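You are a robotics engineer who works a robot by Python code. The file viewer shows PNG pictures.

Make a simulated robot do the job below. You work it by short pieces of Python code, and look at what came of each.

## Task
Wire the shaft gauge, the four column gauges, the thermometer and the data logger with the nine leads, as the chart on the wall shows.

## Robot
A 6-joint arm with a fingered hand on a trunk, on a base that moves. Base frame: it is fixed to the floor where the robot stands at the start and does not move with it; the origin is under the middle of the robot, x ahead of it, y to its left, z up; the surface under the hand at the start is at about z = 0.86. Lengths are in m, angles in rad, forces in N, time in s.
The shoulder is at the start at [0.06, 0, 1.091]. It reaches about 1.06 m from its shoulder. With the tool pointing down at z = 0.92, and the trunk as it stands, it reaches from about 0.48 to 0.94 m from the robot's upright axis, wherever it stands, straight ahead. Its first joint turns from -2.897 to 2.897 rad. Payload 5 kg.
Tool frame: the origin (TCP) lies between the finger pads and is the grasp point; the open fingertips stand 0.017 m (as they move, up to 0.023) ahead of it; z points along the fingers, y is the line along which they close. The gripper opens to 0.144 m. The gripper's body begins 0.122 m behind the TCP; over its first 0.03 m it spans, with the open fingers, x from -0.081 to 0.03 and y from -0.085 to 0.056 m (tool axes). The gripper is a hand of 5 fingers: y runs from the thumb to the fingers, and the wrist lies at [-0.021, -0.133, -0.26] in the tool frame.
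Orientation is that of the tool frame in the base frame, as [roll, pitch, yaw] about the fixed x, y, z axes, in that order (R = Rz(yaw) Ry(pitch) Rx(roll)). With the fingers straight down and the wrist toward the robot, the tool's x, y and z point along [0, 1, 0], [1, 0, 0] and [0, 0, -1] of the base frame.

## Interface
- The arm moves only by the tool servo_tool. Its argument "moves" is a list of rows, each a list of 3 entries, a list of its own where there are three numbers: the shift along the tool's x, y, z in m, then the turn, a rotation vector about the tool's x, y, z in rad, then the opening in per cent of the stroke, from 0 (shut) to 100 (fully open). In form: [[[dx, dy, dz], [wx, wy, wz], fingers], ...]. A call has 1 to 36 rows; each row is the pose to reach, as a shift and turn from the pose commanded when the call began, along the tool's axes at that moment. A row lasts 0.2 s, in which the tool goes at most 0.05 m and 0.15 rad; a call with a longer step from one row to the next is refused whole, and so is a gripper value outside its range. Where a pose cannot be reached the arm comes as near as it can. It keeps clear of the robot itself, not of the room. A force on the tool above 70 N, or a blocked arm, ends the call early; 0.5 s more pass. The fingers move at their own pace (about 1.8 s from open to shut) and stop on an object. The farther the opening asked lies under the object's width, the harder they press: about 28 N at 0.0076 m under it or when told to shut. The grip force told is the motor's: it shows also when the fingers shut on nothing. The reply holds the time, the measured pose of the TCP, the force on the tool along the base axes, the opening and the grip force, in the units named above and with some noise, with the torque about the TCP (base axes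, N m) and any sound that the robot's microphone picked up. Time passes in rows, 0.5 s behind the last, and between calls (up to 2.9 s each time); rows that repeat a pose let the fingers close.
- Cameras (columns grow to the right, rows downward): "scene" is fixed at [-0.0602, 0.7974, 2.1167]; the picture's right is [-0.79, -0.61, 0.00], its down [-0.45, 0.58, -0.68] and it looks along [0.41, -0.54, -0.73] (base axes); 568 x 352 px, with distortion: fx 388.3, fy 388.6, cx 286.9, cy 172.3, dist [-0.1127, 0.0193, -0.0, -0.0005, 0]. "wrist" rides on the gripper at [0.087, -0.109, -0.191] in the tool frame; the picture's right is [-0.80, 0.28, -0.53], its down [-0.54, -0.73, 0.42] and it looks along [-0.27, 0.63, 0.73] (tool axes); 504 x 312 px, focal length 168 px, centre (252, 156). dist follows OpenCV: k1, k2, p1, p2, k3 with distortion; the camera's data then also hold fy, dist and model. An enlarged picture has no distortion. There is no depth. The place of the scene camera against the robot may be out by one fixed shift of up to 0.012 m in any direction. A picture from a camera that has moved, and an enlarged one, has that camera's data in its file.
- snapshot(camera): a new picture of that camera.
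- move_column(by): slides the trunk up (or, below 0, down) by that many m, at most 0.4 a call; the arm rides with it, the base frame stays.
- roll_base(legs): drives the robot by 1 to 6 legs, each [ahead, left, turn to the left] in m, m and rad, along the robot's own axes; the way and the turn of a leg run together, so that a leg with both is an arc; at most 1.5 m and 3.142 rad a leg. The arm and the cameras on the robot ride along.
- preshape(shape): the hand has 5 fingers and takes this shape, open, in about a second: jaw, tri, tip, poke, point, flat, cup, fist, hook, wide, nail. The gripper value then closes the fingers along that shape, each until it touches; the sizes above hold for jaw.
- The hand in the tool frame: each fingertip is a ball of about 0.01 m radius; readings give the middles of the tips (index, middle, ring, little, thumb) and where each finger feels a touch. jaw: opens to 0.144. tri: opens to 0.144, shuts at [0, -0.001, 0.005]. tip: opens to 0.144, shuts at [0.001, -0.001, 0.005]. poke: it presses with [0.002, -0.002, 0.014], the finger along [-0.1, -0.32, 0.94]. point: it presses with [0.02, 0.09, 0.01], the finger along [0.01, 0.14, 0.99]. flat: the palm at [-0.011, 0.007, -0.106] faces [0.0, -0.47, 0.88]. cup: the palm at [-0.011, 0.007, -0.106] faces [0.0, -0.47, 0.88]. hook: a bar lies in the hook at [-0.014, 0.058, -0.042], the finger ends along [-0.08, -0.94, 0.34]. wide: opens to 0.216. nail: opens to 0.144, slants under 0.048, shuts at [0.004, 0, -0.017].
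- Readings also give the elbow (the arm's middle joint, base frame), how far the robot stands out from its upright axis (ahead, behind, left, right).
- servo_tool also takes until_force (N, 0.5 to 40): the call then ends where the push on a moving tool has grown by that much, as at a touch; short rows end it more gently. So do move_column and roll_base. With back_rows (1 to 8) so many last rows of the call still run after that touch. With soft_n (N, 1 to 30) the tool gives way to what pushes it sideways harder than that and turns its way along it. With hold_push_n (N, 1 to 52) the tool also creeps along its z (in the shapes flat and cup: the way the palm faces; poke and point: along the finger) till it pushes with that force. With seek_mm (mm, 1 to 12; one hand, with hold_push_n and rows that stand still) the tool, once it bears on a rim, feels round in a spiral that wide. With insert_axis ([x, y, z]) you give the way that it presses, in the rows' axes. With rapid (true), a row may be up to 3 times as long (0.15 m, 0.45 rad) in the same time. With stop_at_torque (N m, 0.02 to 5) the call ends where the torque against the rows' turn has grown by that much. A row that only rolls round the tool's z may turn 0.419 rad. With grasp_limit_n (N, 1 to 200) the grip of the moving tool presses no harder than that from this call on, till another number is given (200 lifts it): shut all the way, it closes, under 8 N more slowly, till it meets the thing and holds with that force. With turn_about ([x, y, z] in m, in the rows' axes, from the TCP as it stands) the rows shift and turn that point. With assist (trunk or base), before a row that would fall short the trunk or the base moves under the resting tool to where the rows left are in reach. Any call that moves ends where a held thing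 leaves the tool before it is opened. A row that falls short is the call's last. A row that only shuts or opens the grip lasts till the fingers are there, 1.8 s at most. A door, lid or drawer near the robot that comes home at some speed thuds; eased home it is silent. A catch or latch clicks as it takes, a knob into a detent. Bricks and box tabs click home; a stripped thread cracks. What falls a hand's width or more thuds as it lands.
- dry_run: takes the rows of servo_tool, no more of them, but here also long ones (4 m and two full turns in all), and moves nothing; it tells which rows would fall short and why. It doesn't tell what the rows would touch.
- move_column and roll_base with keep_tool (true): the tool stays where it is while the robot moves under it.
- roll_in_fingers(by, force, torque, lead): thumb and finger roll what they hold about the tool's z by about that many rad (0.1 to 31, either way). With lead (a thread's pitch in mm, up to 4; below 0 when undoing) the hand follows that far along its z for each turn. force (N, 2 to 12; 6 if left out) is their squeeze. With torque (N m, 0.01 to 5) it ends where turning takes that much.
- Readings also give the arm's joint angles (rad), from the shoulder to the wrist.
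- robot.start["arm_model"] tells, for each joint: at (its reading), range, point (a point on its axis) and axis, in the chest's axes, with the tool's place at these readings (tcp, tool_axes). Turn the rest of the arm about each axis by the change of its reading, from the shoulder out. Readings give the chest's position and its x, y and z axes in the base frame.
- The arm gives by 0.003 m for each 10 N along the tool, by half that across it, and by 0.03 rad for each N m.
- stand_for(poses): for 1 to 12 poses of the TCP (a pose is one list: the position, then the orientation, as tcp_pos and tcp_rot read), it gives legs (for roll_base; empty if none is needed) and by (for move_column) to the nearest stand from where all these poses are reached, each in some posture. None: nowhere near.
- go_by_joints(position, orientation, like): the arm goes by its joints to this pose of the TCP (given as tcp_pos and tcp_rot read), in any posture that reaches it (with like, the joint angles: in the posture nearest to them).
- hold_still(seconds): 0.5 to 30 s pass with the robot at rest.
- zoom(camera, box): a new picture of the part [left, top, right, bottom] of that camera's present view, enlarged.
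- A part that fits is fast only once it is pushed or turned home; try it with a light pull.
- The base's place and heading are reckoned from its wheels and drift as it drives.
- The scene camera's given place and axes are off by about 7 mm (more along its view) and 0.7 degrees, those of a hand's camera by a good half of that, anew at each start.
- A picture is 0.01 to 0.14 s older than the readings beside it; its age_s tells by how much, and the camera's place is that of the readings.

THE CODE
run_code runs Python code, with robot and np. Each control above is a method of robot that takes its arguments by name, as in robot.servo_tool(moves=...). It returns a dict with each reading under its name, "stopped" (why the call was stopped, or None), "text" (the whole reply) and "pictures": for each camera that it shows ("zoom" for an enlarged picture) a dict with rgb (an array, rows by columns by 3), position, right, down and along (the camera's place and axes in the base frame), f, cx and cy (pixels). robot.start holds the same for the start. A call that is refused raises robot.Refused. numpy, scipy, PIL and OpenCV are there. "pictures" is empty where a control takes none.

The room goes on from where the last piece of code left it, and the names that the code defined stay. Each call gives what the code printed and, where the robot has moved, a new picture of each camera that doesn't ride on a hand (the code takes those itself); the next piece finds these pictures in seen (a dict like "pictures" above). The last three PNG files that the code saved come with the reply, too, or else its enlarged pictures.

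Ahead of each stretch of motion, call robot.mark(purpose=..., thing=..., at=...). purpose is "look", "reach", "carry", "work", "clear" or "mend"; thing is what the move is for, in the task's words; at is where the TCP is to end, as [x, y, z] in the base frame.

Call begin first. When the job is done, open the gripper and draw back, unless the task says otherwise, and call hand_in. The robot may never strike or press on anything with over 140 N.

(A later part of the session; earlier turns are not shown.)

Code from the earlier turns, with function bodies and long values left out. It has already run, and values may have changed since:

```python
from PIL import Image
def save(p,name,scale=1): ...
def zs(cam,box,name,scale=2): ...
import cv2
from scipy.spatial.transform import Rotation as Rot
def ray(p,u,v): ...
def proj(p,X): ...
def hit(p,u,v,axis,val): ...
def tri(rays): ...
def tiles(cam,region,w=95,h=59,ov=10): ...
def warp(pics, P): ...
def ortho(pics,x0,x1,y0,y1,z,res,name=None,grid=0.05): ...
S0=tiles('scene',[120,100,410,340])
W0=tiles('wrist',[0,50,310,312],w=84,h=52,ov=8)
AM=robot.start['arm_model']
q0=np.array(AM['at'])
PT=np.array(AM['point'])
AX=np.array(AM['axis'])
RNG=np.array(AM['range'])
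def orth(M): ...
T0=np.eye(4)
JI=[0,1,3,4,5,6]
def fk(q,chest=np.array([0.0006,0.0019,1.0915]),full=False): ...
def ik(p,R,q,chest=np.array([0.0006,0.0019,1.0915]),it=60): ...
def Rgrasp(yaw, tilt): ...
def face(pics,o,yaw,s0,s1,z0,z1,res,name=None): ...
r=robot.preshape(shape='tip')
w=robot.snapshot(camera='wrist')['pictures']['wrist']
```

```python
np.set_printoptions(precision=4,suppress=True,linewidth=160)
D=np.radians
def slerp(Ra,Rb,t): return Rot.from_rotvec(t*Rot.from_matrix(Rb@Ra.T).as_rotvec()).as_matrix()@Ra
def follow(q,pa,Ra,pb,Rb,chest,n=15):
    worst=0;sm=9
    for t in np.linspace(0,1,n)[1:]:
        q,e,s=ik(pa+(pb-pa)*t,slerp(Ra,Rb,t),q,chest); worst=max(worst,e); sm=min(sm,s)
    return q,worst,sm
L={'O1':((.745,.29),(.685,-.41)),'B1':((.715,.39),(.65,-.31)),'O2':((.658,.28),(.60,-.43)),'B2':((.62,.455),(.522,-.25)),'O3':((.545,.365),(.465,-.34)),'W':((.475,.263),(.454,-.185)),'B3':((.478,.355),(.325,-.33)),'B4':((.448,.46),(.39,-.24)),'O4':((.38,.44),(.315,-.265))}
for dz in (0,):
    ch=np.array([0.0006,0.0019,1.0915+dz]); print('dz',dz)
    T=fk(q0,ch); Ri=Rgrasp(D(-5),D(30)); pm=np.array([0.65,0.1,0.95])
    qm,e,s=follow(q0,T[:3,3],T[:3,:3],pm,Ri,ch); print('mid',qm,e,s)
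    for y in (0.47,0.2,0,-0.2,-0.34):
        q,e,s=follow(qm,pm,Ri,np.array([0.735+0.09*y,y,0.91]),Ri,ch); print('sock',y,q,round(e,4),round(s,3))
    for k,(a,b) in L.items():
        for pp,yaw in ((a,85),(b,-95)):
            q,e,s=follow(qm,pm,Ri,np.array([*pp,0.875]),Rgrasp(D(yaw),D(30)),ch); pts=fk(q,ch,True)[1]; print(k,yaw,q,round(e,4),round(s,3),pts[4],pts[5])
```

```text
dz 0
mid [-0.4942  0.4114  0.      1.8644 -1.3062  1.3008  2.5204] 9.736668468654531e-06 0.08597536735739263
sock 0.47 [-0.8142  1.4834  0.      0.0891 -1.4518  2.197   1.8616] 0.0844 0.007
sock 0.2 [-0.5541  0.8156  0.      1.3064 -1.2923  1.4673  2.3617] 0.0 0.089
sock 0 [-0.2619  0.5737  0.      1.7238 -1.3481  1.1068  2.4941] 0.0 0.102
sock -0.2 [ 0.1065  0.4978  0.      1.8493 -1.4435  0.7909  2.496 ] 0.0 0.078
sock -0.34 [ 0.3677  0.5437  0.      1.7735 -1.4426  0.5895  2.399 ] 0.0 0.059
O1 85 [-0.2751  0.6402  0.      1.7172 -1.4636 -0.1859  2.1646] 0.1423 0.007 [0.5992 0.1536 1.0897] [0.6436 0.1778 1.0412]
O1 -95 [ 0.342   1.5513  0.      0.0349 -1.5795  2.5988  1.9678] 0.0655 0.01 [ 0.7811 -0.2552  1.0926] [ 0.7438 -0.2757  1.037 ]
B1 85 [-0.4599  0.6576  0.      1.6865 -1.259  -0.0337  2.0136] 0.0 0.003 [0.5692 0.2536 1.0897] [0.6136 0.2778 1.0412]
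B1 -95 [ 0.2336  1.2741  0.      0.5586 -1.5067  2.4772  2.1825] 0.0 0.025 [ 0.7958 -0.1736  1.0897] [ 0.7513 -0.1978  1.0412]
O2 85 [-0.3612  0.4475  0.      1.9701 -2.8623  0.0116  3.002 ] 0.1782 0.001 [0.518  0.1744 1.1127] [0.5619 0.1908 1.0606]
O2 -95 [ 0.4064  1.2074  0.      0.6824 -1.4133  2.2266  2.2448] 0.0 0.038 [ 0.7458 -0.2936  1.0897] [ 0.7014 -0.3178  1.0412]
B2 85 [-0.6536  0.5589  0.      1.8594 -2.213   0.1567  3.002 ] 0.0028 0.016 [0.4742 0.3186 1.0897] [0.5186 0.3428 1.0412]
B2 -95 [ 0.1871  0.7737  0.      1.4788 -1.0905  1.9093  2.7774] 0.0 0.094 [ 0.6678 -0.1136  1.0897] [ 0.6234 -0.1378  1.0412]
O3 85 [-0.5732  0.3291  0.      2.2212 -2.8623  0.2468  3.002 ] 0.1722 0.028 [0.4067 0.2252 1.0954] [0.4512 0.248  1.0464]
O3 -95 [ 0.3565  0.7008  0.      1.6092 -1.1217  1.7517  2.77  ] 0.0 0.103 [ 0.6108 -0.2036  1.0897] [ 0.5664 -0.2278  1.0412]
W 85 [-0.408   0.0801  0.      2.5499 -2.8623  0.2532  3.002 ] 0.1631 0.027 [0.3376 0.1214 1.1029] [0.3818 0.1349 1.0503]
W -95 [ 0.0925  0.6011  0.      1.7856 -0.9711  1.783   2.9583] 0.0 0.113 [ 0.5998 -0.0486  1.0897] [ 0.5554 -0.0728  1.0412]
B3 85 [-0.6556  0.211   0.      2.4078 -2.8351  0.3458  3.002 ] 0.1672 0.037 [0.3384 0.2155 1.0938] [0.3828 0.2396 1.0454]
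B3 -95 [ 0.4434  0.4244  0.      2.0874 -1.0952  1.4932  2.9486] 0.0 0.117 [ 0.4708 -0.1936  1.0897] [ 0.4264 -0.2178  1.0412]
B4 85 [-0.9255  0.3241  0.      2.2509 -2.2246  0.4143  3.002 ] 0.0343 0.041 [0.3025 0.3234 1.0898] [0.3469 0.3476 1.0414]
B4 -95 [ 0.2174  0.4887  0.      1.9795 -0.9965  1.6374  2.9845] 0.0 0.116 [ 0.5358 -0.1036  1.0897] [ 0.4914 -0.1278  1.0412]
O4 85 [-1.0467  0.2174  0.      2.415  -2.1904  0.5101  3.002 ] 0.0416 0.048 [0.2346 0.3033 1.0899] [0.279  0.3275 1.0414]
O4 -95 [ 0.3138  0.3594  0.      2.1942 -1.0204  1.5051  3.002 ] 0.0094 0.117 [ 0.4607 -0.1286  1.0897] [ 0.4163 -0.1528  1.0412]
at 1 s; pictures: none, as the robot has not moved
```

```python
WC=PT[5].copy(); Wt=T0[:3,:3].T@(WC-T0[:3,3]); Ft=T0[:3,:3].T@AX[6]; print(Wt,Ft)
def rv(a,t): return Rot.from_rotvec(a*t).as_matrix()
def wrap(a): return (a+np.pi)%(2*np.pi)-np.pi
def ang_about(a,u,v):
    u=u-a*(a@u); v=v-a*(a@v); return np.arctan2(a@np.cross(u,v),u@v)
def aik(p,R,chest,head=0.0,br=1):
    Rh=rv(np.array([0,0,1.]),head); p=Rh.T@(p-chest); R=Rh.T@R
    W=p+R@Wt; S=PT[1]; E=PT[3]
    d1=ang_about(AX[0],WC-S,W-S)
    Wl=rv(AX[0],-d1)@(W-PT[0])+PT[0]
    a=AX[1]; pl=lambda v:v-a*(a@v)
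    l1=np.linalg.norm(pl(E-S)); l2=np.linalg.norm(pl(WC-E)); d=np.linalg.norm(pl(Wl-S))
    c=(d*d-l1*l1-l2*l2)/(2*l1*l2)
    if abs(c)>1: return None
    g0=ang_about(a,E-S,WC-E); d4=np.arccos(c)-g0
    W2=rv(a,d4)@(WC-E)+E; d2=ang_about(a,W2-S,Wl-S)
    Ra=rv(AX[0],d1)@rv(a,d2+d4); Rw=Ra.T@R@T0[:3,:3].T
    f=Rw@AX[6]; beta=np.arccos(np.clip(f@AX[4],-1,1)); s=np.sin(beta/2)/np.sin(D(60))
    if s>1: return None
    q6=br*2*np.arcsin(s); R6=rv(AX[5],q6-q0[5]); d5=ang_about(AX[4],R6@AX[6],f)
    R7=R6.T@rv(AX[4],-d5)@Rw; v=np.cross(AX[6],AX[5]); d7=ang_about(AX[6],v,R7@v)
    return np.array([q0[0]+d1,q0[1]+d2,0,q0[3]+d4,wrap(q0[4]+d5),q6,wrap(q0[6]+d7)])
print(aik(fk(q0)[:3,3],fk(q0)[:3,:3],np.array([0.0006,0.0019,1.0915])))
def table(ch,br=1,head=0):
    Ri=Rgrasp(D(-5),D(30))
    for y in (0.47,0.2,0,-0.34): print('sock',y,aik(np.array([0.735+0.09*y,y,0.91]),Ri,ch,head,br))
    for k,(a,b) in L.items():
        print(k,aik(np.array([*a,0.875]),Rgrasp(D(85),D(30)),ch,head,br),aik(np.array([*b,0.875]),Rgrasp(D(-95),D(30)),ch,head,br))
for ch in ([0.08,0.12,1.09],[0.08,0.12,0.94],[0.08,0.12,1.18]):
  for br in (1,-1):
    if br==-1 and ch[2]<1.1: continue
    print(ch,br); table(np.array(ch),br)
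z=zs('scene',[300,170,560,350],'a.png')
```

```text
[-0.0213 -0.1334 -0.2602] [0.0001 0.6018 0.7986]
[ 0.0173 -0.2725  0.      1.7176 -0.3296  1.2353 -0.3607]
[0.08, 0.12, 1.09] 1
sock 0.47 [-0.7804  0.9764  0.      1.0149 -1.3221  1.7741  2.2771]
sock 0.2 [-0.443   0.5055  0.      1.8323 -1.3291  1.2189  2.5817]
sock 0 [-0.0573  0.3583  0.      2.066  -1.4763  0.8871  2.6341]
sock -0.34 [ 0.6319  0.5117  0.      1.8214 -1.5061  0.367   2.3921]
O1 [-0.0741  0.4339  0.      2.0667  1.8403  0.3744 -1.5858] None
B1 [-0.3027  0.4127  0.      2.1019  2.3787  0.2546 -1.8905] [ 0.4201  1.073   0.      0.9276 -1.3178  2.0724  2.3911]
O2 [-0.0646  0.2627  0.      2.341   2.0609  0.4359 -1.8616] [ 0.5981  1.1378  0.      0.8076 -1.3553  1.9882  2.2732]
B2 [-0.5368  0.2942  0.      2.2925 -3.1048  0.2921 -2.5307] [ 0.4156  0.6753  0.      1.6499 -1.1363  1.7019  2.7645]
O3 [-0.3979  0.0741  0.      2.6096  2.8267  0.4087 -2.3511] [ 0.6011  0.6619  0.      1.6736 -1.194   1.5817  2.7139]
W [-0.0373 -0.1592  0.      2.869   2.1839  0.5248 -2.0707] [ 0.3503  0.4915  0.      1.9695 -1.0634  1.5885  2.9279]
B3 [-0.4752 -0.0821  0.      2.7935  2.9851  0.4356 -2.4604] [ 0.7573  0.4235  0.      2.0832 -1.2376  1.3369  2.8583]
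B4 [-0.8982  0.0277  0.      2.6684 -2.5173  0.492  -2.9205] [ 0.5129  0.4215  0.      2.0867 -1.1286  1.4636  2.9239]
O4 [-1.0962 -0.1086  0.      2.8205 -2.2781  0.5791 -3.0359] [ 0.6578  0.326   0.      2.2417 -1.1951  1.3387  2.9494]
[0.08, 0.12, 0.94] 1
sock 0.47 [-0.7804  0.8609  0.      0.8462 -1.4694  2.0646  1.9326]
sock 0.2 [-0.443   0.2986  0.      1.7204 -1.2918  1.4566  2.2157]
sock 0 [-0.0574  0.1199  0.      1.951  -1.2505  1.0823  2.1527]
sock -0.34 [ 0.6318  0.3062  0.      1.7095 -0.8739  0.5554  1.6111]
O1 [-0.0743  0.1659  0.      1.9881  0.8335  0.4347 -0.5572] None
B1 [-0.3027  0.1385  0.      2.0226  0.5928  0.2669 -0.0857] [ 0.4199  0.9343  0.      0.8035 -1.5819  2.4291  2.0025]
O2 [-0.0648 -0.063   0.      2.2533  0.9213  0.4191 -0.6487] [ 0.598   1.0177  0.      0.6562 -1.5777  2.3131  1.8994]
B2 [-0.5369 -0.0196  0.      2.207  -0.2302  0.174   0.9321] [ 0.4155  0.4645  0.      1.5728 -1.2906  2.0311  2.4385]
O3 [-0.398  -0.3366  0.      2.5026  0.3474  0.2151  0.2458] [ 0.6009  0.4484  0.      1.5967 -1.299   1.8771  2.3919]
W [-0.0376 -0.6882  0.      2.7234  0.6316  0.5535 -0.4211] [ 0.3501  0.2394  0.      1.8925 -1.2161  1.9629  2.5751]
B3 [-0.4753 -0.5735  0.      2.6622 -0.0038  0.2855  0.6108] [ 0.7572  0.1527  0.      2.0043 -1.2698  1.643   2.4729]
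B4 [-0.8981 -0.4067  0.      2.5549 -1.0197  0.4197  1.8236] [ 0.5127  0.1501  0.      2.0078 -1.2336  1.822   2.5484]
O4 [-1.0961 -0.6133  0.      2.6846 -1.0644  0.6309  1.8685] [ 0.6576  0.0239  0.      2.1582 -1.2489  1.6933  2.5298]
[0.08, 0.12, 1.18] 1
sock 0.47 [-0.7804  1.1087  0.      1.0059 -1.2832  1.6569  2.4158]
sock 0.2 [-0.443   0.6792  0.      1.8258 -1.3895  1.1156  2.7871]
sock 0 [-0.0572  0.5574  0.      2.0592 -1.6679  0.8359  2.9274]
sock -0.34 [ 0.632   0.6845  0.      1.8148 -2.0081  0.385   2.9112]
O1 [-0.0741  0.6441  0.      2.0376  2.2059  0.489  -2.0387] None
B1 [-0.3026  0.6278  0.      2.0725  2.6423  0.4413 -2.263 ] [ 0.4201  1.2211  0.      0.8842 -1.2461  1.9466  2.5191]
O2 [-0.0646  0.5205  0.      2.3082  2.3451  0.6209 -2.2793] [ 0.5982  1.2876  0.      0.7563 -1.2996  1.8806  2.3912]
B2 [-0.5368  0.5417  0.      2.2606  3.0647  0.5416 -2.5429] [ 0.4157  0.8459  0.      1.6216 -1.0917  1.5512  2.9121]
O3 [-0.3978  0.4142  0.      2.5689  2.8255  0.7539 -2.5459] [ 0.6012  0.834   0.      1.6454 -1.1713  1.4458  2.868 ]
W [-0.0372  0.3431  0.      2.8112  2.4324  0.9542 -2.6376] [ 0.3504  0.6899  0.      1.941  -1.0262  1.4106  3.098 ]
B3 [-0.4751  0.3586  0.      2.7423  2.8823  0.892  -2.6101] [ 0.7574  0.636   0.      2.054  -1.2677  1.1963  3.069 ]
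B4 [-0.8982  0.3943  0.      2.6249 -2.8985  0.8083 -2.6618] [ 0.513   0.6345  0.      2.0574 -1.1201  1.2927  3.1189]
O4 [-1.0963  0.3524  0.      2.7672 -2.7744  0.9189 -2.6369] [ 0.6579  0.5637  0.      2.2106 -1.2259  1.1728 -3.0989]
[0.08, 0.12, 1.18] -1
sock 0.47 [-0.7804  1.1087  0.      1.0059  2.8569 -1.6569  0.2724]
sock 0.2 [-0.443   0.6792  0.      1.8258  2.3573 -1.1156  0.2503]
sock 0 [-0.0572  0.5574  0.      2.0592  1.9112 -0.8359  0.2226]
sock -0.34 [ 0.632   0.6845  0.      1.8148  1.3286 -0.385  -0.0368]
O1 [-0.0741  0.6441  0.      2.0376 -0.6868 -0.489   1.3507] None
B1 [-0.3026  0.6278  0.      2.0725 -0.2752 -0.4413  1.1014] [ 0.4201  1.2211  0.      0.8842 -3.1199 -1.9466  0.6451]
O2 [-0.0646  0.5205  0.      2.3082 -0.4778 -0.6209  1.1801] [ 0.5982  1.2876  0.      0.7563  3.0438 -1.8806  0.4511]
B2 [-0.5368  0.5417  0.      2.2606  0.1995 -0.5416  0.8741] [ 0.4157  0.8459  0.      1.6216  2.962  -1.5512  0.6824]
O3 [-0.3978  0.4142  0.      2.5689  0.0752 -0.7539  0.9863] [ 0.6012  0.834   0.      1.6454  2.8016 -1.4458  0.5574]
W [-0.0372  0.3431  0.      2.8112 -0.2029 -0.9542  1.0098] [ 0.3504  0.6899  0.      1.941   2.9208 -1.4106  0.7614]
B3 [-0.4751  0.3586  0.      2.7423  0.2105 -0.892   1.0007] [ 0.7574  0.636   0.      2.054   2.5312 -1.1963  0.5842]
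B4 [-0.8982  0.3943  0.      2.6249  0.665  -0.8083  0.9009] [ 0.513   0.6345  0.      2.0574  2.7433 -1.2927  0.6988]
O4 [-1.0963  0.3524  0.      2.7672  0.8527 -0.9189  0.9896] [ 0.6579  0.5637  0.      2.2106  2.5576 -1.1728  0.6841]
at 1 s; pictures: a.png
```

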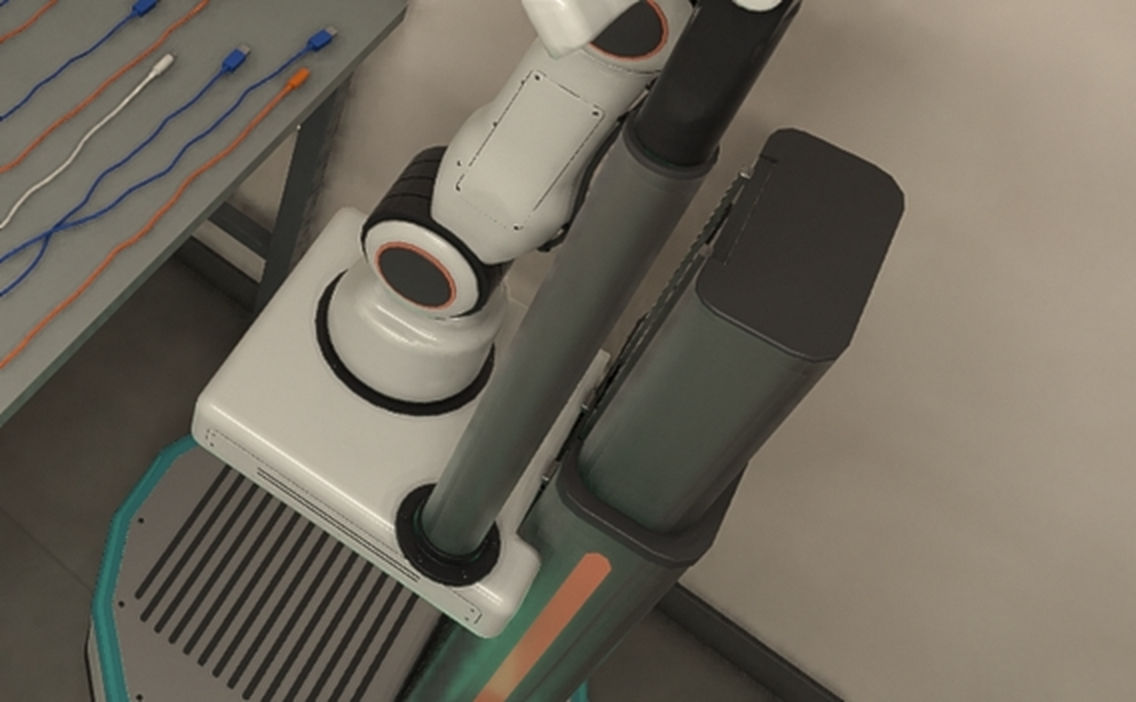

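```python
zz=z
for nm,(u,v) in {'box front left':(195,402),'box front right':(345,210),'box rear left':(490,612)}.items():
    print(nm,[hit(zz,u/2,v/2,2,h) for h in (0.82,0.86,0.9)])
for nm,(u,v) in {'edge':(0,405),'corner':(405,8)}.items(): print(nm,hit(zz,u/2,v/2,2,0.86))
print('wall foot',hit(zz,670/2,590/2,2,0.08),hit(zz,230/2,195/2,2,0.08))
poses=[]
Ri=Rgrasp(D(-5),D(30))
for y in (0.46,0.2,0,-0.34):
    poses.append(('s%.2f'%y,np.array([0.738+0.09*y,y,0.91]),Ri)); poses.append(('sb%.2f'%y,np.array([0.68+0.09*y,y,0.95]),Ri))
for k,(a,b) in L.items():
    poses.append((k+'L',np.array([*a,0.875]),Rgrasp(D(85 if k!='O1' else 55),D(30))))
    poses.append((k+'R',np.array([*b,0.875]),Rgrasp(D(-95 if k!='O1' else -60),D(30))))
def marg(q):
    if q is None: return -9
    return min(q[3]-0.25,2.566-q[3],q[5]-0.15,2.862-q[5],2.0-abs(q[4]),3.0-abs(q[6]))
res=[]
for x in (0,0.02,0.04,0.06,0.08):
  for y in np.arange(-0.05,0.26,0.025):
    for h in np.arange(0.78,1.1,0.02):
        m=[marg(aik(p,R,np.array([x,y,h]))) for n,p,R in poses]
        i=int(np.argmin(m)); res.append((m[i],x,y,h,poses[i][0],sum(np.array(m)<0)))
res.sort(key=lambda r:-r[0])
for r_ in res[:10]: print(r_)
```

```text
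box front left [array([0.196 , 0.1624, 0.82  ]), array([0.1881, 0.182 , 0.86  ]), array([0.1802, 0.2016, 0.9   ])]
box front right [array([ 0.1884, -0.1362,  0.82  ]), array([ 0.1807, -0.1074,  0.86  ]), array([ 0.173 , -0.0786,  0.9   ])]
box rear left [array([-0.1262,  0.173 ,  0.82  ]), array([-0.1241,  0.1922,  0.86  ]), array([-0.1221,  0.2115,  0.9   ])]
edge [0.3366 0.3005 0.86  ]
corner [ 0.266 -0.418  0.86 ]
wall foot [-0.3554 -0.37    0.08  ] [ 0.5069 -0.5729  0.08  ]
(np.float64(0.0057557812456190405), 0.08, np.float64(0.10000000000000002), np.float64(0.8600000000000001), 'WL', np.int64(0))
(np.float64(-0.03740072352196666), 0.06, np.float64(0.10000000000000002), np.float64(0.9000000000000001), 'WL', np.int64(1))
(np.float64(-0.037447890030240405), 0.08, np.float64(0.10000000000000002), np.float64(0.8800000000000001), 'WL', np.int64(1))
(np.float64(-0.04113509090631462), 0.08, np.float64(0.125), np.float64(0.8800000000000001), 'WL', np.int64(2))
(np.float64(-0.06816629700848464), 0.08, np.float64(0.075), np.float64(0.9000000000000001), 'WL', np.int64(1))
(np.float64(-0.0742924543977721), 0.06, np.float64(0.10000000000000002), np.float64(0.9200000000000002), 'WL', np.int64(3))
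(np.float64(-0.07855384987170444), 0.08, np.float64(0.10000000000000002), np.float64(0.9000000000000001), 'WL', np.int64(3))
(np.float64(-0.08241813222929917), 0.08, np.float64(0.125), np.float64(0.9000000000000001), 'WL', np.int64(3))
(np.float64(-0.09108221123697424), 0.04, np.float64(0.10000000000000002), np.float64(0.9600000000000002), 'WL', np.int64(5))
(np.float64(-0.1064360474890309), 0.08, np.float64(0.075), np.float64(0.9200000000000002), 'WL', np.int64(2))
at 1 s; pictures: none, as the robot has not moved
```

```python
table(np.array([0.07,0.10,0.90]))
robot.mark(purpose='reach',thing='first orange lead, left plug',at=[0.745,0.29,0.875])
r=robot.roll_base(legs=[[0.068,0.10,0]]); print(r['text'])
```

```text
sock 0.47 [-0.7903  1.011   0.      0.4862 -1.6498  2.3157  1.6346]
sock 0.2 [-0.4683  0.3133  0.      1.5987 -1.3052  1.5686  2.1037]
sock 0 [-0.0986  0.1113  0.      1.8578 -1.2271  1.1922  2.0457]
sock -0.34 [ 0.5899  0.2634  0.      1.6654 -0.8402  0.6621  1.5294]
O1 [-0.1149  0.1484  0.      1.903   0.6028  0.485  -0.3122] None
B1 [-0.3374  0.1304  0.      1.9252  0.3017  0.3562  0.188 ] [ 0.3889  0.9366  0.      0.7024 -1.7595  2.6411  1.7968]
O2 [-0.115  -0.0867  0.      2.1688  0.6581  0.4588 -0.3581] [ 0.5677  1.0095  0.      0.5736 -1.7056  2.4777  1.7417]
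B2 [-0.5665 -0.0227  0.      2.1017 -0.2672  0.3027  0.9202] [ 0.3769  0.4314  0.      1.5192 -1.3577  2.171   2.3377]
O3 [-0.4468 -0.3423  0.      2.3994  0.0528  0.3249  0.5176] [ 0.5619  0.4032  0.      1.5601 -1.3455  1.9994  2.3046]
W [-0.1352 -0.6941  0.      2.6243  0.4085  0.5857 -0.1424] [ 0.305   0.2014  0.      1.8359 -1.2778  2.1131  2.4754]
B3 [-0.5316 -0.5627  0.      2.5516 -0.1721  0.4016  0.7524] [ 0.7095  0.0878  0.      1.9759 -1.2956  1.7705  2.3822]
B4 [-0.9145 -0.3946  0.      2.4393 -0.8788  0.5134  1.6285] [ 0.4635  0.0993  0.      1.9623 -1.2791  1.9658  2.453 ]
O4 [-1.0972 -0.5841  0.      2.5643 -0.9785  0.7023  1.7244] [ 0.6029 -0.04    0.      2.1197 -1.2823  1.8387  2.4314]
time: 2.4
tcp_pos: [0.6048, 0.1139, 1.272]
tcp_rot: [-3.139, 0.002, 1.57]
force: [0.5, 0.0, 0.0]
torque: [0.0, 0.0, 0.0]
opening: 0.1398
finger_force: 0.0
shape: tip
fingertips: [[0.0016, 0.0758, 0.0059], [-0.0135, -0.005, -0.0655], [-0.0353, -0.0099, -0.0782], [-0.0514, -0.0121, -0.0882], [-0.0005, -0.0826, 0.0025]]
joint angles: [0.016, -0.272, 0.0, 1.717, -0.332, 1.237, -0.361]
elbow: [0.0679, 0.0976, 1.4427]
trunk travel left (down, up): [-0.5, 0.09]
robot x, y, heading: [0.0684, 0.0965, 0.0]
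stands out: [0.628, 0.319, 0.319, 0.319]
chest position: [0.0676, 0.0984, 1.0914]
chest axes: [[1.0, 0.0008, -0.0005], [-0.0008, 1.0, -0.0005], [0.0005, 0.0005, 1.0]]
at 2 s; pictures: scene
```

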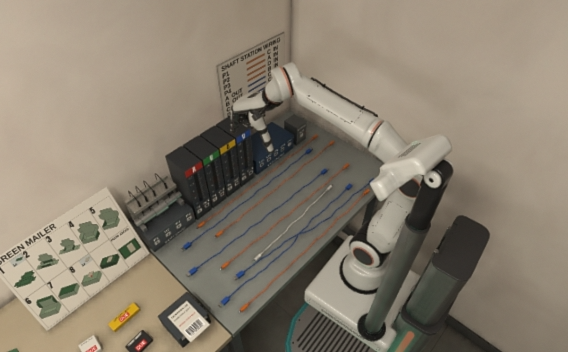

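```python
ST=r
VIEWS=[]
def pose(r): return np.array(r['tcp_pos']),Rot.from_euler('xyz',r['tcp_rot']).as_matrix()
W1=tiles('wrist',[0,50,310,312],w=84,h=52,ov=8); VIEWS.append((pose(ST),W1))
S1=tiles('scene',[255,105,345,165])
zt=zs('scene',[255,105,345,165],'a.png')
zb=zs('scene',[280,190,420,320],'b.png',1.5)
```

```text
at 2 s; pictures: a.png, b.png
```

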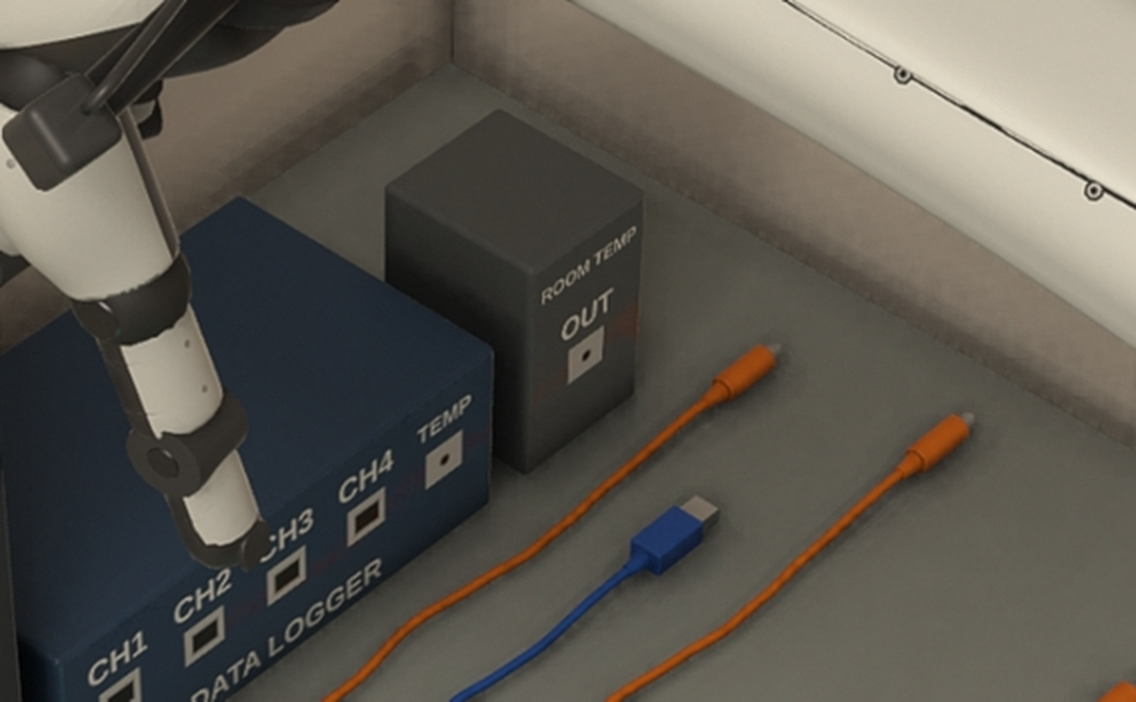

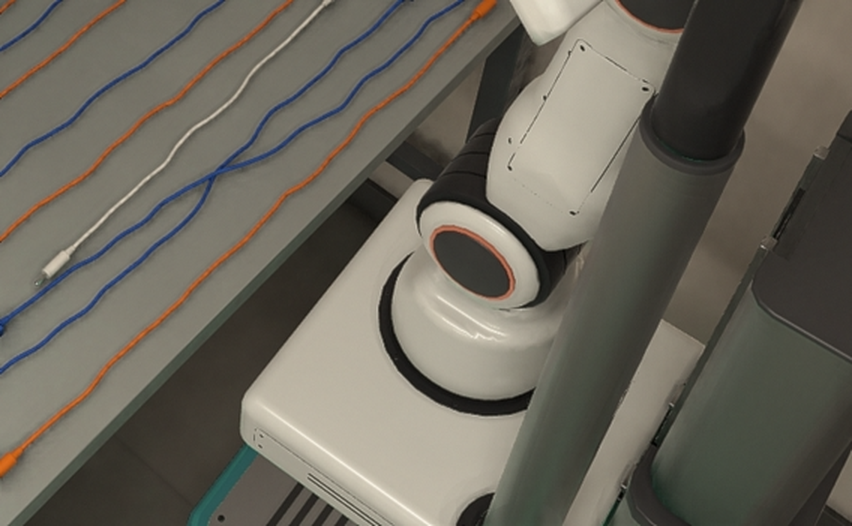

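```python
r=robot.move_column(by=-0.19); ST=r; print(r['text'])
W2=tiles('wrist',[0,0,400,312],w=84,h=52,ov=8); VIEWS.append((pose(ST),W2))
w=robot.snapshot(camera='wrist')['pictures']['wrist']; save(w,'b.png',2)
```

```text
time: 5.3
tcp_pos: [0.6043, 0.1147, 1.0833]
tcp_rot: [-3.139, 0.0, 1.57]
force: [-1.1, 0.1, 0.2]
torque: [-0.04, -0.03, 0.01]
opening: 0.1398
finger_force: 0.1
shape: tip
fingertips: [[0.0016, 0.0758, 0.0059], [-0.0135, -0.005, -0.0655], [-0.0353, -0.0099, -0.0782], [-0.0514, -0.0121, -0.0882], [-0.0005, -0.0826, 0.0025]]
joint angles: [0.016, -0.272, 0.0, 1.716, -0.333, 1.237, -0.36]
elbow: [0.0693, 0.1021, 1.2537]
trunk travel left (down, up): [-0.31, 0.28]
robot x, y, heading: [0.0685, 0.0966, 0.0]
stands out: [0.628, 0.319, 0.319, 0.319]
chest position: [0.0671, 0.0974, 0.9009]
chest axes: [[1.0, 0.0008, -0.0004], [-0.0008, 1.0, -0.0004], [0.0004, 0.0004, 1.0]]
at 5 s; pictures: scene, b.png
```

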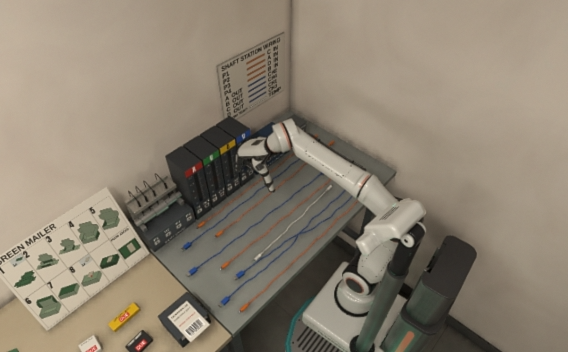

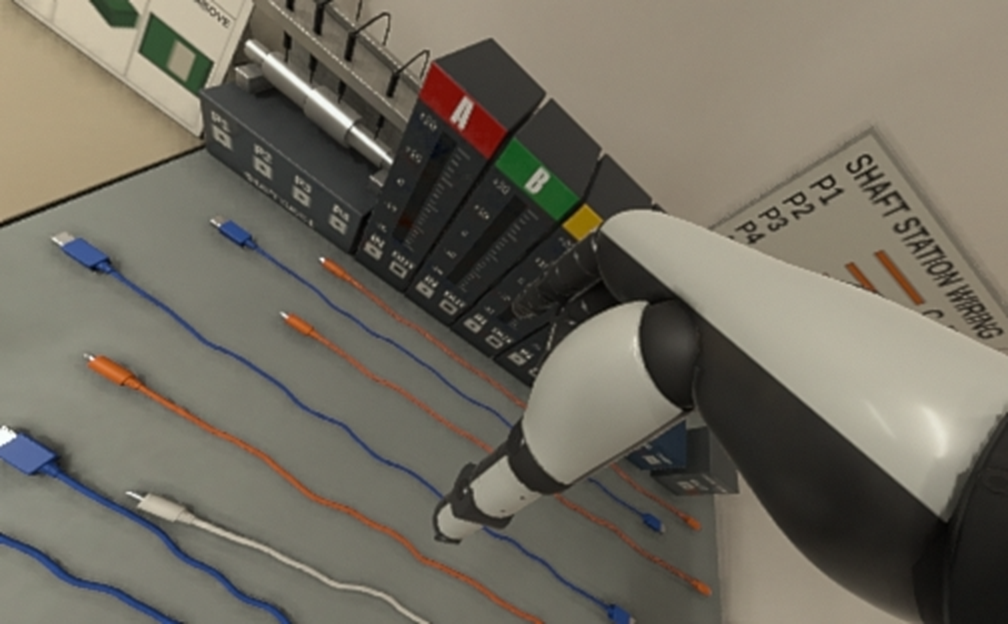

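```python
print(np.std([p['position'] for p in W2],0),np.std([p['along'] for p in W2],0))
P_,R_=VIEWS[-1][0]
print(R_.T@(np.mean([p['position'] for p in W2],0)-P_),[R_.T@np.mean([p[k] for p in W2],0) for k in('right','down','along')])
FY=D(-5.2); NF=np.array([np.cos(FY),np.sin(FY),0]); TF=np.array([-np.sin(FY),np.cos(FY),0]); UP=np.array([0,0,1.])
SS={'P1':.467,'P2':.417,'P3':.366,'P4':.315,'AI':.264,'AO':.226,'BI':.183,'BO':.145,'CI':.103,'CO':.065,'DI':.023,'DO':-.015,'CH1':-.080,'CH2':-.125,'CH3':-.170,'CH4':-.214,'TE':-.258,'TH':-.335}
SOCK={k:np.array([0.75,0,0.905])+s*TF for k,s in SS.items()}
def patch(pics,c,e1,e2,h1,h2,res):
    a=np.arange(-h1,h1+1e-9,res); b=np.arange(-h2,h2+1e-9,res)
    B,A=np.meshgrid(b,a,indexing='ij'); return warp(pics,c+A[...,None]*e1+B[...,None]*e2)
rows=[]
for pics in (W0,W1,W2):
    rows.append(np.hstack([patch(pics,SOCK[k],-TF,-UP,0.02,0.02,0.00025) for k in ('P1','P4','AI','AO','BO','CI','DO','CH1')]))
Image.fromarray(np.vstack(rows)).save('a.png')
```

```text
[0. 0. 0.] [0. 0. 0.]
[ 0.0842 -0.1092 -0.1903] [array([-0.7955,  0.2834, -0.5356]), array([-0.5432, -0.7251,  0.4233]), array([-0.2684,  0.6277,  0.7307])]
at 5 s; pictures: a.png
```

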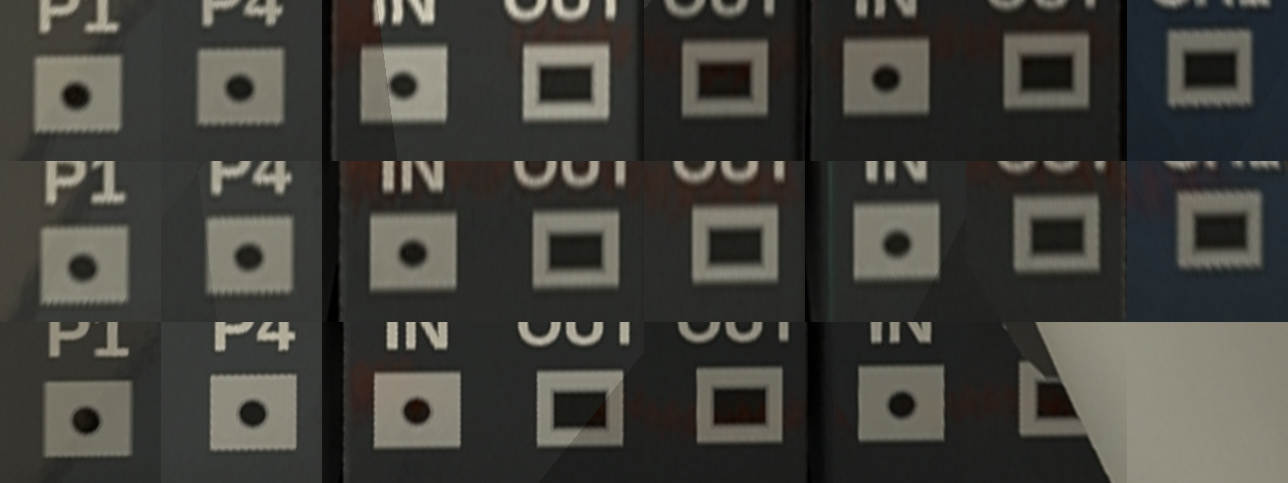

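```python
from scipy.optimize import least_squares
def bestpic(pics,X):
    b=None;bm=0
    for p in pics:
        if (X-np.array(p['position']))@np.array(p['along'])<0.02: continue
        u,v=proj(p,X); H,W=p['rgb'].shape[:2]; m=min(u,W-u,v,H-v)
        if m>bm: b,bm=p,m
    return b
def templ(k,res):
    n=int(round(0.0135/res)); m=int(round(0.0115/res)); a=np.arange(-n,n+1)*res; b=np.arange(-m,m+1)*res
    B,A=np.meshgrid(b,a,indexing='ij'); s=lambda d:np.clip(d/res+0.5,0,1)
    t=s(0.0107-abs(A))*s(0.0093-abs(B))
    if k[-1]=='O' or k[:2]=='CH': t*=1-s(0.007-abs(A))*s(0.0047-abs(B))
    else: t*=1-s((0.0025 if k in('TE','TH') else 0.0035)-np.hypot(A,B))
    return cv2.GaussianBlur(t.astype(np.float32),(0,0),1.2)
def subpix(M):
    _,mx,_,(x,y)=cv2.minMaxLoc(M)
    if x in(0,M.shape[1]-1) or y in(0,M.shape[0]-1): return x,y,0
    f=lambda a,b,c:0.5*(a-c)/(a-2*b+c)
    return x+f(*M[y,x-1:x+2]),y+f(*M[y-1:y+2,x]),mx
def findsock(pics,k,c,rng=0.009,res=0.00025):
    p=bestpic(pics,c)
    if p is None: return None
    im=patch([p],c,-TF,-UP,0.0135+rng,0.0115+rng,res).astype(np.float32).mean(2)
    M=cv2.matchTemplate(im,templ(k,res),cv2.TM_CCOEFF_NORMED); x,y,sc=subpix(M)
    X=c-TF*(x-(M.shape[1]-1)/2)*res-UP*(y-(M.shape[0]-1)/2)*res
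    return X,sc,p
def campose(p): return np.array(p['position'],float),orth(np.stack([p['right'],p['down'],p['along']],1).astype(float))
def nrm(p,X):
    o,Rc=campose(p); d=Rc.T@(X-o); return d[:2]/d[2]
OBS=[]  # view id, name, cam pos, cam R, normalised xy
def addobs(vid,pics,guess,thr=0.88,rng=0.009):
    n=[]
    for k,c in guess.items():
        f=findsock(pics,k,c,rng)
        if f and f[1]>thr:
            OBS.append((vid,k,*campose(f[2]),nrm(f[2],f[0]))); n.append('%s:%.2f'%(k,f[1]))
    print(vid,' '.join(n))
for i,pics in enumerate((W0,W1,W2)): addobs('w%d'%i,pics,SOCK,rng=0.012)
SG={k:np.array([0.742,0,0.906])+(s+0.022)*TF for k,s in SS.items()}; SG['TH']=np.array([0.742,0,0.92])+(-0.312)*TF
addobs('s',S0,{k:v for k,v in SG.items() if k!='TH'}); addobs('s',S1,{'TH':SG['TH']},rng=0.02)
for (P_,R_),pics in VIEWS: print(R_.T@(campose(pics[0])[0]-P_))
for k in SOCK:
    rs=[(o,Rc@np.r_[xy,1]/np.linalg.norm(np.r_[xy,1])) for v,kk,o,Rc,xy in OBS if kk==k and v!='s']
    if len(rs)>1: print(k,*tri(rs))
```

```text
w0 P1:0.95 P2:0.97 P3:0.97 P4:0.97 AI:0.98 AO:0.97 BI:0.98 BO:0.97 CI:0.98 CO:0.97 DI:0.98 DO:0.97 CH1:0.95 CH2:0.95 CH3:0.95
w1 P1:0.95 P2:0.97 P3:0.97 P4:0.97 AI:0.98 AO:0.96 BI:0.98 BO:0.96 CI:0.97 CO:0.96 DI:0.98 DO:0.96 CH1:0.95 TH:0.96
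w2 P1:0.96 P2:0.97 P3:0.98 P4:0.98 AI:0.98 AO:0.97 BI:0.99 BO:0.98 CI:0.99 CO:0.97 DI:0.99 TE:0.97 TH:0.96
s P1:0.97 P2:0.98 P3:0.98 P4:0.97 AI:0.98 AO:0.97 BI:0.98 BO:0.97 CI:0.98 CO:0.97 DI:0.98 DO:0.96 CH1:0.95 CH2:0.95 CH3:0.95 CH4:0.95 TE:0.97
s TH:0.97
[ 0.0845 -0.1086 -0.1914]
[ 0.0842 -0.1092 -0.1903]
P1 [0.789  0.4614 0.9056] [0.0015350974069402975, 0.0003596162859648705, 0.0011876213333478062]
P2 [0.7842 0.4108 0.9067] [0.0015582047085937454, 0.00021175281796885232, 0.0013488666848912193]
P3 [0.7792 0.3603 0.908 ] [0.0015253895024087607, 0.00013746061351918606, 0.0014674761685388392]
P4 [0.774  0.3101 0.9095] [0.001450954074848464, 0.00026543749955844776, 0.0015553649206797838]
AI [0.7689 0.2592 0.9111] [0.0013245566088924063, 0.00043903578608950127, 0.0015725133115547455]
AO [0.7651 0.2216 0.912 ] [0.0012235906354939436, 0.0005484592341542726, 0.0015599627599171197]
BI [0.7613 0.1801 0.9127] [0.0011185062784243665, 0.0006406592895228647, 0.0015209066601761536]
BO [0.7578 0.1428 0.9132] [0.0010300905357507866, 0.0006961348950657397, 0.0014584864148455652]
CI [0.7542 0.1015 0.9135] [0.0009576622062237347, 0.0007486485428829036, 0.0014044178969877463]
CO [0.751  0.0642 0.9136] [0.0009045185556755344, 0.0007794543366864055, 0.001343971464934081]
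DI [0.7476 0.023  0.9136] [0.0008685515477456342, 0.000814255774727372, 0.0012903484888743576]
DO [ 0.7432 -0.0131  0.9174] [0.00040807792061942115, 0.00040807792061935323]
CH1 [ 0.7377 -0.0774  0.9177] [0.00044964144964140026, 0.000449641449641512]
TH [ 0.7204 -0.3467  0.9075] [0.0004314181437114956, 0.0004314181437115707]
at 5 s; pictures: none, as the robot has not moved
```

```python
from scipy.ndimage import gaussian_filter1d
STROKE=0.1398
def pct(op): return float(np.clip(100*op/STROKE,0,100))
GRIP=100.0
def chest(): return np.array(ST['chest position'])
def path(wps,v=0.04,w=0.13,blend=0.25,start=None,minrows=2):
    P0,R0=start if start is not None else pose(ST)
    pts=[(P0,R0)]+[(np.array(p,float),R) for p,R in wps]
    ps=[P0];Rs=[R0];seg=[0.0]
    for i,((pa,Ra),(pb,Rb)) in enumerate(zip(pts[:-1],pts[1:])):
        c=max(np.linalg.norm(pb-pa)/v,Rot.from_matrix(Rb@Ra.T).magnitude()/w); n=max(2,int(c*20))
        for t in np.linspace(0,1,n+1)[1:]: ps.append(pa+(pb-pa)*t); Rs.append(slerp(Ra,Rb,t)); seg.append(i+t)
    ps=np.array(ps); qs=Rot.from_matrix(np.array(Rs)).as_quat()
    for i in range(1,len(qs)):
        if qs[i]@qs[i-1]<0: qs[i]*=-1
    A=np.hstack([ps,qs]); sg=blend*20
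    if sg>0 and len(wps)>1:
        k=min(int(4*sg),len(A)-1); E=np.vstack([2*A[0]-A[k:0:-1],A,2*A[-1]-A[-2:-k-2:-1]])
        A=gaussian_filter1d(E,sg,axis=0)[k:-k]; A[-1]=np.r_[ps[-1],qs[-1]]
    ps=A[:,:3]; Rr=Rot.from_quat(A[:,3:])
    ds=np.maximum(np.linalg.norm(np.diff(ps,axis=0),axis=1)/v,(Rr[1:]*Rr[:-1].inv()).magnitude()/w)+1e-9
    s=np.r_[0,np.cumsum(ds)]; Ltot=s[-1]
    n=max(minrows,int(np.ceil(Ltot+2)))
    wt=np.minimum(1,np.minimum(np.arange(1,n+1),np.arange(n,0,-1))/3.0); 
    while wt.max()/wt.sum()*Ltot>1.0:
        n+=1; wt=np.minimum(1,np.minimum(np.arange(1,n+1),np.arange(n,0,-1))/3.0)
    ss=np.cumsum(wt)/wt.sum()*Ltot; out=[]
    for x in ss:
        a=np.array([np.interp(x,s,A[:,j]) for j in range(7)]); out.append((a[:3],Rot.from_quat(a[3:]).as_matrix(),float(np.interp(x,s,seg))))
    return out
def jcheck(pl,verbose=True):
    q=np.array(ST['joint angles']); Q=[q]
    for p,R,*_ in pl:
        q=aik(p,R,chest())
        if q is None: print('UNREACHABLE',p); return False
        Q.append(q)
    Q=np.array(Q); dq=np.abs(np.diff(Q,axis=0)).max(0); ok=((Q>=RNG[:,0]-1e-6)&(Q<=RNG[:,1]+1e-6)).all() and dq.max()<0.6
    if verbose or not ok: print('rows',len(pl),'ok',ok,'dq',dq.round(2),'min',Q.min(0).round(2),'max',Q.max(0).round(2))
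    return ok
def rowsof(pl,grip=None,gspan=(0,1)):
    P0,R0=pose(ST); rows=[]; n=len(pl)
    for i,(p,R,*_) in enumerate(pl):
        g=GRIP if grip is None else GRIP+(grip-GRIP)*float(np.clip(((i+1)/n-gspan[0])/(gspan[1]-gspan[0]),0,1))
        rows.append([[float(x) for x in R0.T@(p-P0)],[float(x) for x in Rot.from_matrix(R0.T@R).as_rotvec()],float(g)])
    return rows
def brief(r):
    P,R=pose(r); s='t %.1f tcp %s F %s op %.4f gf %.1f'%(r['time'],P,r['force'],r['opening'],r['finger_force'])
    if r['stopped']: s+=' STOP: '+str(r['stopped'])
    known=('time','tcp_pos','tcp_rot','force:','torque','opening','finger_force','shape','fingertips','joint angles','elbow','trunk travel','robot x','stands out','chest')
    extra=[l for l in r['text'].split('\n') if not l.startswith(known)]
    print(s,*extra)
def servo(rows,**kw):
    global ST,GRIP
    r=robot.servo_tool(moves=rows,**kw); ST=r; GRIP=rows[-1][2]; brief(r); return r
def go(wps,grip=None,gspan=(0,1),v=0.04,w=0.13,blend=0.6,**kw):
    pl=path(wps,v,w,blend)
    assert jcheck(pl,False); assert len(pl)<=36,len(pl)
    return servo(rowsof(pl,grip,gspan),**kw)
Rh=Rgrasp(D(55),D(30)); ph=np.array([0.695,0.265,0.945])
pl=path([(ph,Rh)]); jcheck(pl)
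print(robot.dry_run(moves=rowsof(pl,pct(0.03)))['text'])
```

```text
rows 9 ok True dq [0.05 0.04 0.   0.06 0.09 0.1  0.28] min [-0.32 -0.27  0.    1.72 -0.67  0.6  -0.36] max [ 0.02 -0.13  0.    2.03 -0.33  1.24  1.31]
every row is in reach
fingertips at the last pose, as now bent (base frame): [[0.76, 0.223, 0.94], [0.666, 0.23, 0.995], [0.647, 0.213, 0.994], [0.635, 0.198, 0.995], [0.628, 0.312, 0.941]]
at 5 s; pictures: scene
```

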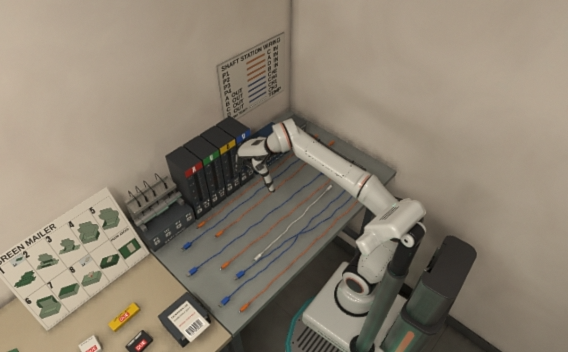

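```python
r=go([(ph,Rh)],grip=pct(0.028),gspan=(0,0.5),v=0.028); print(r['fingertips'],r['tcp_rot'])
W3=tiles('wrist',[40,0,400,312],w=84,h=52,ov=8); VIEWS.append((pose(ST),W3))
w=robot.snapshot(camera='wrist')['pictures']['wrist']; save(w,'b.png',2)
za=zs('scene',[165,150,260,235],'a.png')
```

```text
t 8.5 tcp [0.6963 0.2639 0.9452] F [0.2, 0.0, 0.6] op 0.0278 gf 0.0 joints allow a turn about the tool's z of: [3.316, -0.175]
[[0.0012, 0.0245, 0.0058], [-0.0121, -0.006, -0.0672], [-0.0348, -0.01, -0.0796], [-0.0517, -0.0117, -0.0883], [0.0, -0.0257, 0.0041]] [-3.141, -0.524, 0.963]
at 9 s; pictures: scene, b.png, a.png
```

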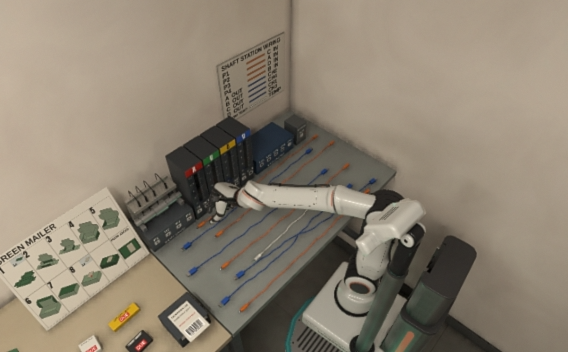

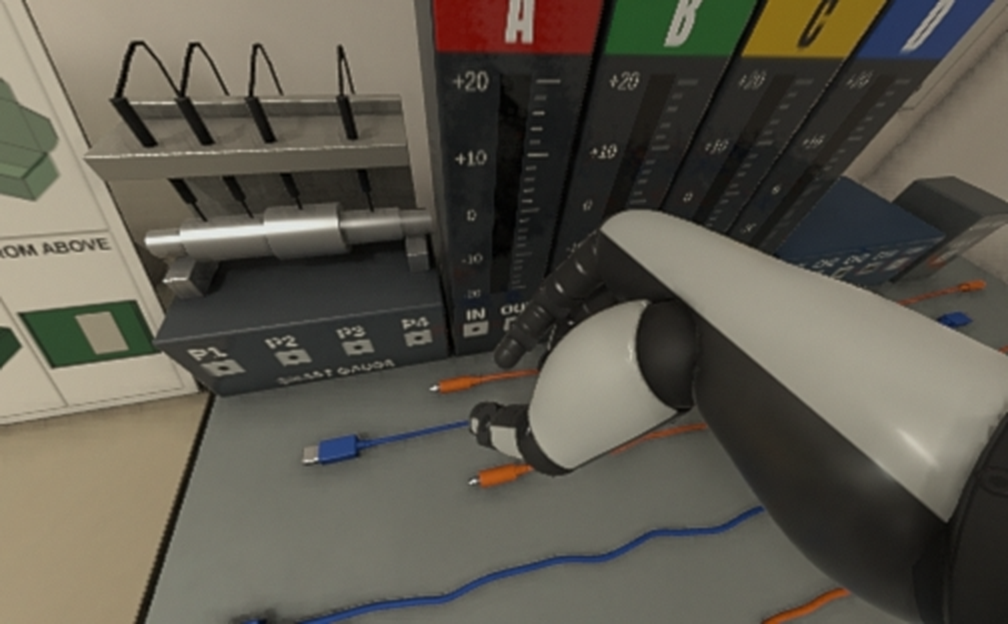

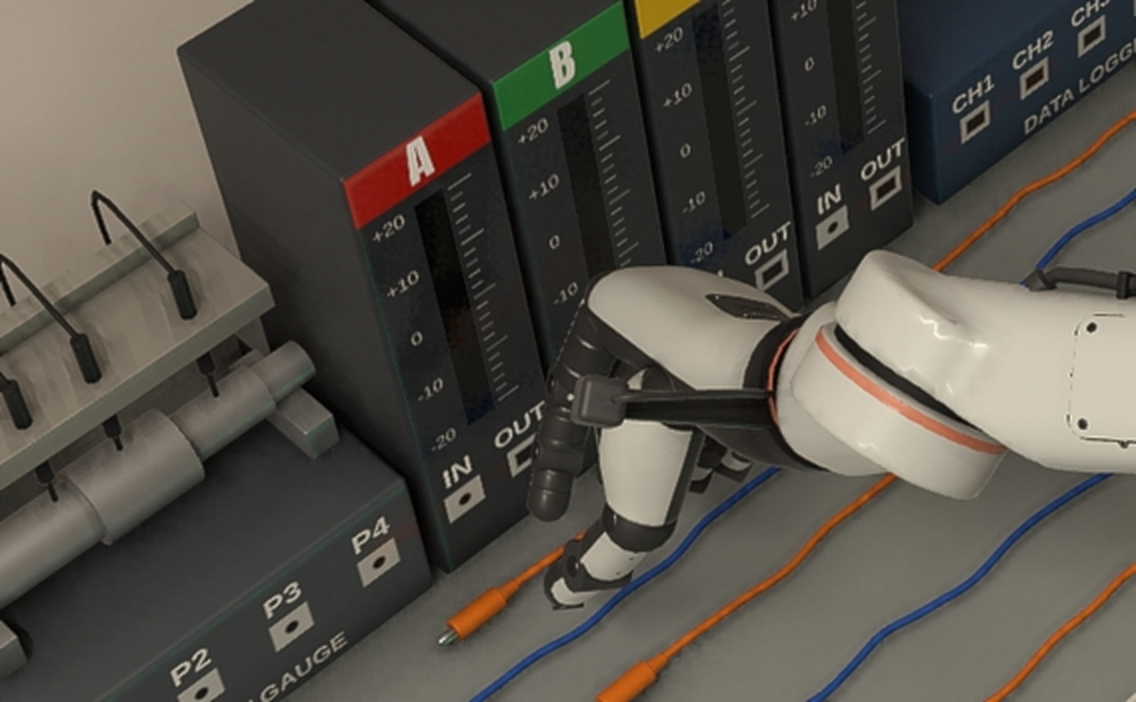

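```python
addobs('w3',W3,SOCK,rng=0.012)
KEYS=list(SOCK)
CAL=dict(w=np.zeros(6),s=np.zeros(6),o=np.zeros(3))
def fixcam(o,Rc,d): return o+Rc@d[:3],Rc@Rot.from_rotvec(d[3:]).as_matrix()
EXTRA=[]
def ba(verbose=True):
    global SOCK
    vids=sorted({o[0] for o in OBS if o[0]!='s'})
    def unpack(x): return x[:6],x[6:12],x[12:15],x[15:15+3*len(KEYS)].reshape(-1,3),x[15+3*len(KEYS):].reshape(-1,6)
    def f(x,raw=False):
        w,s,od,X,V=unpack(x); r=[]
        for v,k,o,Rc,xy in OBS:
            o,Rc=fixcam(o,Rc,s if v=='s' else w+V[vids.index(v)])
            if v=='w0': Rz=rv(UP,od[2]); o=Rz@o+np.r_[od[:2],0]; Rc=Rz@Rc
            d=Rc.T@(X[KEYS.index(k)]-o); r+=list((d[:2]/d[2]-xy)*d[2]/0.0002)
        if raw: return np.array(r)
        r+=list(w[:3]/0.003)+list(w[3:]/0.006)+list(s[:3]/0.012)+list(s[3:]/0.012)+list(od/[0.003,0.003,0.004])
        r+=list((V/np.array([0.0004]*3+[0.0012]*3)).ravel())
        r+=list((X[:-1,2]-X[:-1,2].mean())/0.0001)
        A=np.c_[X[:,1],np.ones(len(X))]; r+=list((X[:,0]-A@np.linalg.lstsq(A,X[:,0],rcond=None)[0])/0.0005)
        for g in EXTRA: r+=list(g(w,s,X))
        return np.array(r)
    x0=np.r_[CAL['w'],CAL['s'],CAL['o'],np.ravel([SOCK[k] for k in KEYS]),np.zeros(6*len(vids))]
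    sol=least_squares(f,x0,x_scale=0.001,loss='soft_l1',f_scale=2); w,s,od,X,V=unpack(sol.x); CAL.update(w=w,s=s,o=od); SOCK={k:X[i] for i,k in enumerate(KEYS)}
    if verbose:
        C=np.sqrt(np.diag(np.linalg.inv(sol.jac.T@sol.jac))); print('rms mm',0.2*np.sqrt(np.mean(f(sol.x,True)**2))); print('w',w,C[:6]); print('s',s,'od',od); print('V',np.abs(V).max(0)); print('sd sock',C[15+12:15+15])
        print('yaw',np.degrees(-np.arctan(np.polyfit(X[:,1],X[:,0],1)[0])))
        for k in KEYS: print(k,SOCK[k],end='; ')
ba()
def fix(p):
    o,Rc=campose(p); cam='s' if np.linalg.norm(o-[-0.0602,0.7974,2.1167])<0.01 else 'w'
    o,Rc=fixcam(o,Rc,CAL[cam]); q=dict(p); q.update(position=o,right=Rc[:,0],down=Rc[:,1],along=Rc[:,2]); return q
zf=zs('wrist',[205,165,295,225],'b.png')
def toolpt(x): P,R=pose(ST); return P+R@np.array(x)
for t in (ST['fingertips'][0],ST['fingertips'][4]): print('\n',2*proj(fix(zf),toolpt(t)),2*proj(zf,toolpt(t)),2*proj(fix(za),toolpt(t)))
print(zf['f'],za['f'])
```

```text
w3 P1:0.94 P2:0.97 P3:0.97 P4:0.98 AI:0.98
rms mm 0.027038909554606663
w [ 0.0005  0.0011 -0.0003  0.0034  0.0023 -0.0017] [0.0017 0.0015 0.0029 0.0029 0.0026 0.0031]
s [ 0.0084 -0.0073  0.0107  0.009   0.0024 -0.0086] od [-0.0015 -0.0018  0.0001]
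V [0.0001 0.0003 0.0003 0.001  0.0007 0.0006]
sd sock [0.0022 0.0013 0.0027]
yaw -4.595994752700086
P1 [0.7866 0.4578 0.9095]; P2 [0.7826 0.4081 0.9095]; P3 [0.7786 0.3584 0.9095]; P4 [0.7746 0.3087 0.9095]; AI [0.7706 0.258  0.9095]; AO [0.7675 0.2203 0.9095]; BI [0.7641 0.1786 0.9095]; BO [0.761  0.1408 0.9095]; CI [0.7577 0.0991 0.9095]; CO [0.7547 0.0613 0.9095]; DI [0.7514 0.0196 0.9095]; DO [ 0.7483 -0.0181  0.9095]; CH1 [ 0.743  -0.0837  0.9095]; CH2 [ 0.7394 -0.1284  0.9095]; CH3 [ 0.7358 -0.1731  0.9095]; CH4 [ 0.7323 -0.2178  0.9095]; TE [ 0.7287 -0.2625  0.9095]; TH [ 0.722  -0.3471  0.9096]; 
 [507.9523 136.2458] [515.6199 137.7638] [539.6935 506.4693]

 [407.3737 460.1987] [416.0775 462.8636] [561.8342 589.0065]
872.6 1583.5
at 9 s; pictures: b.png
```

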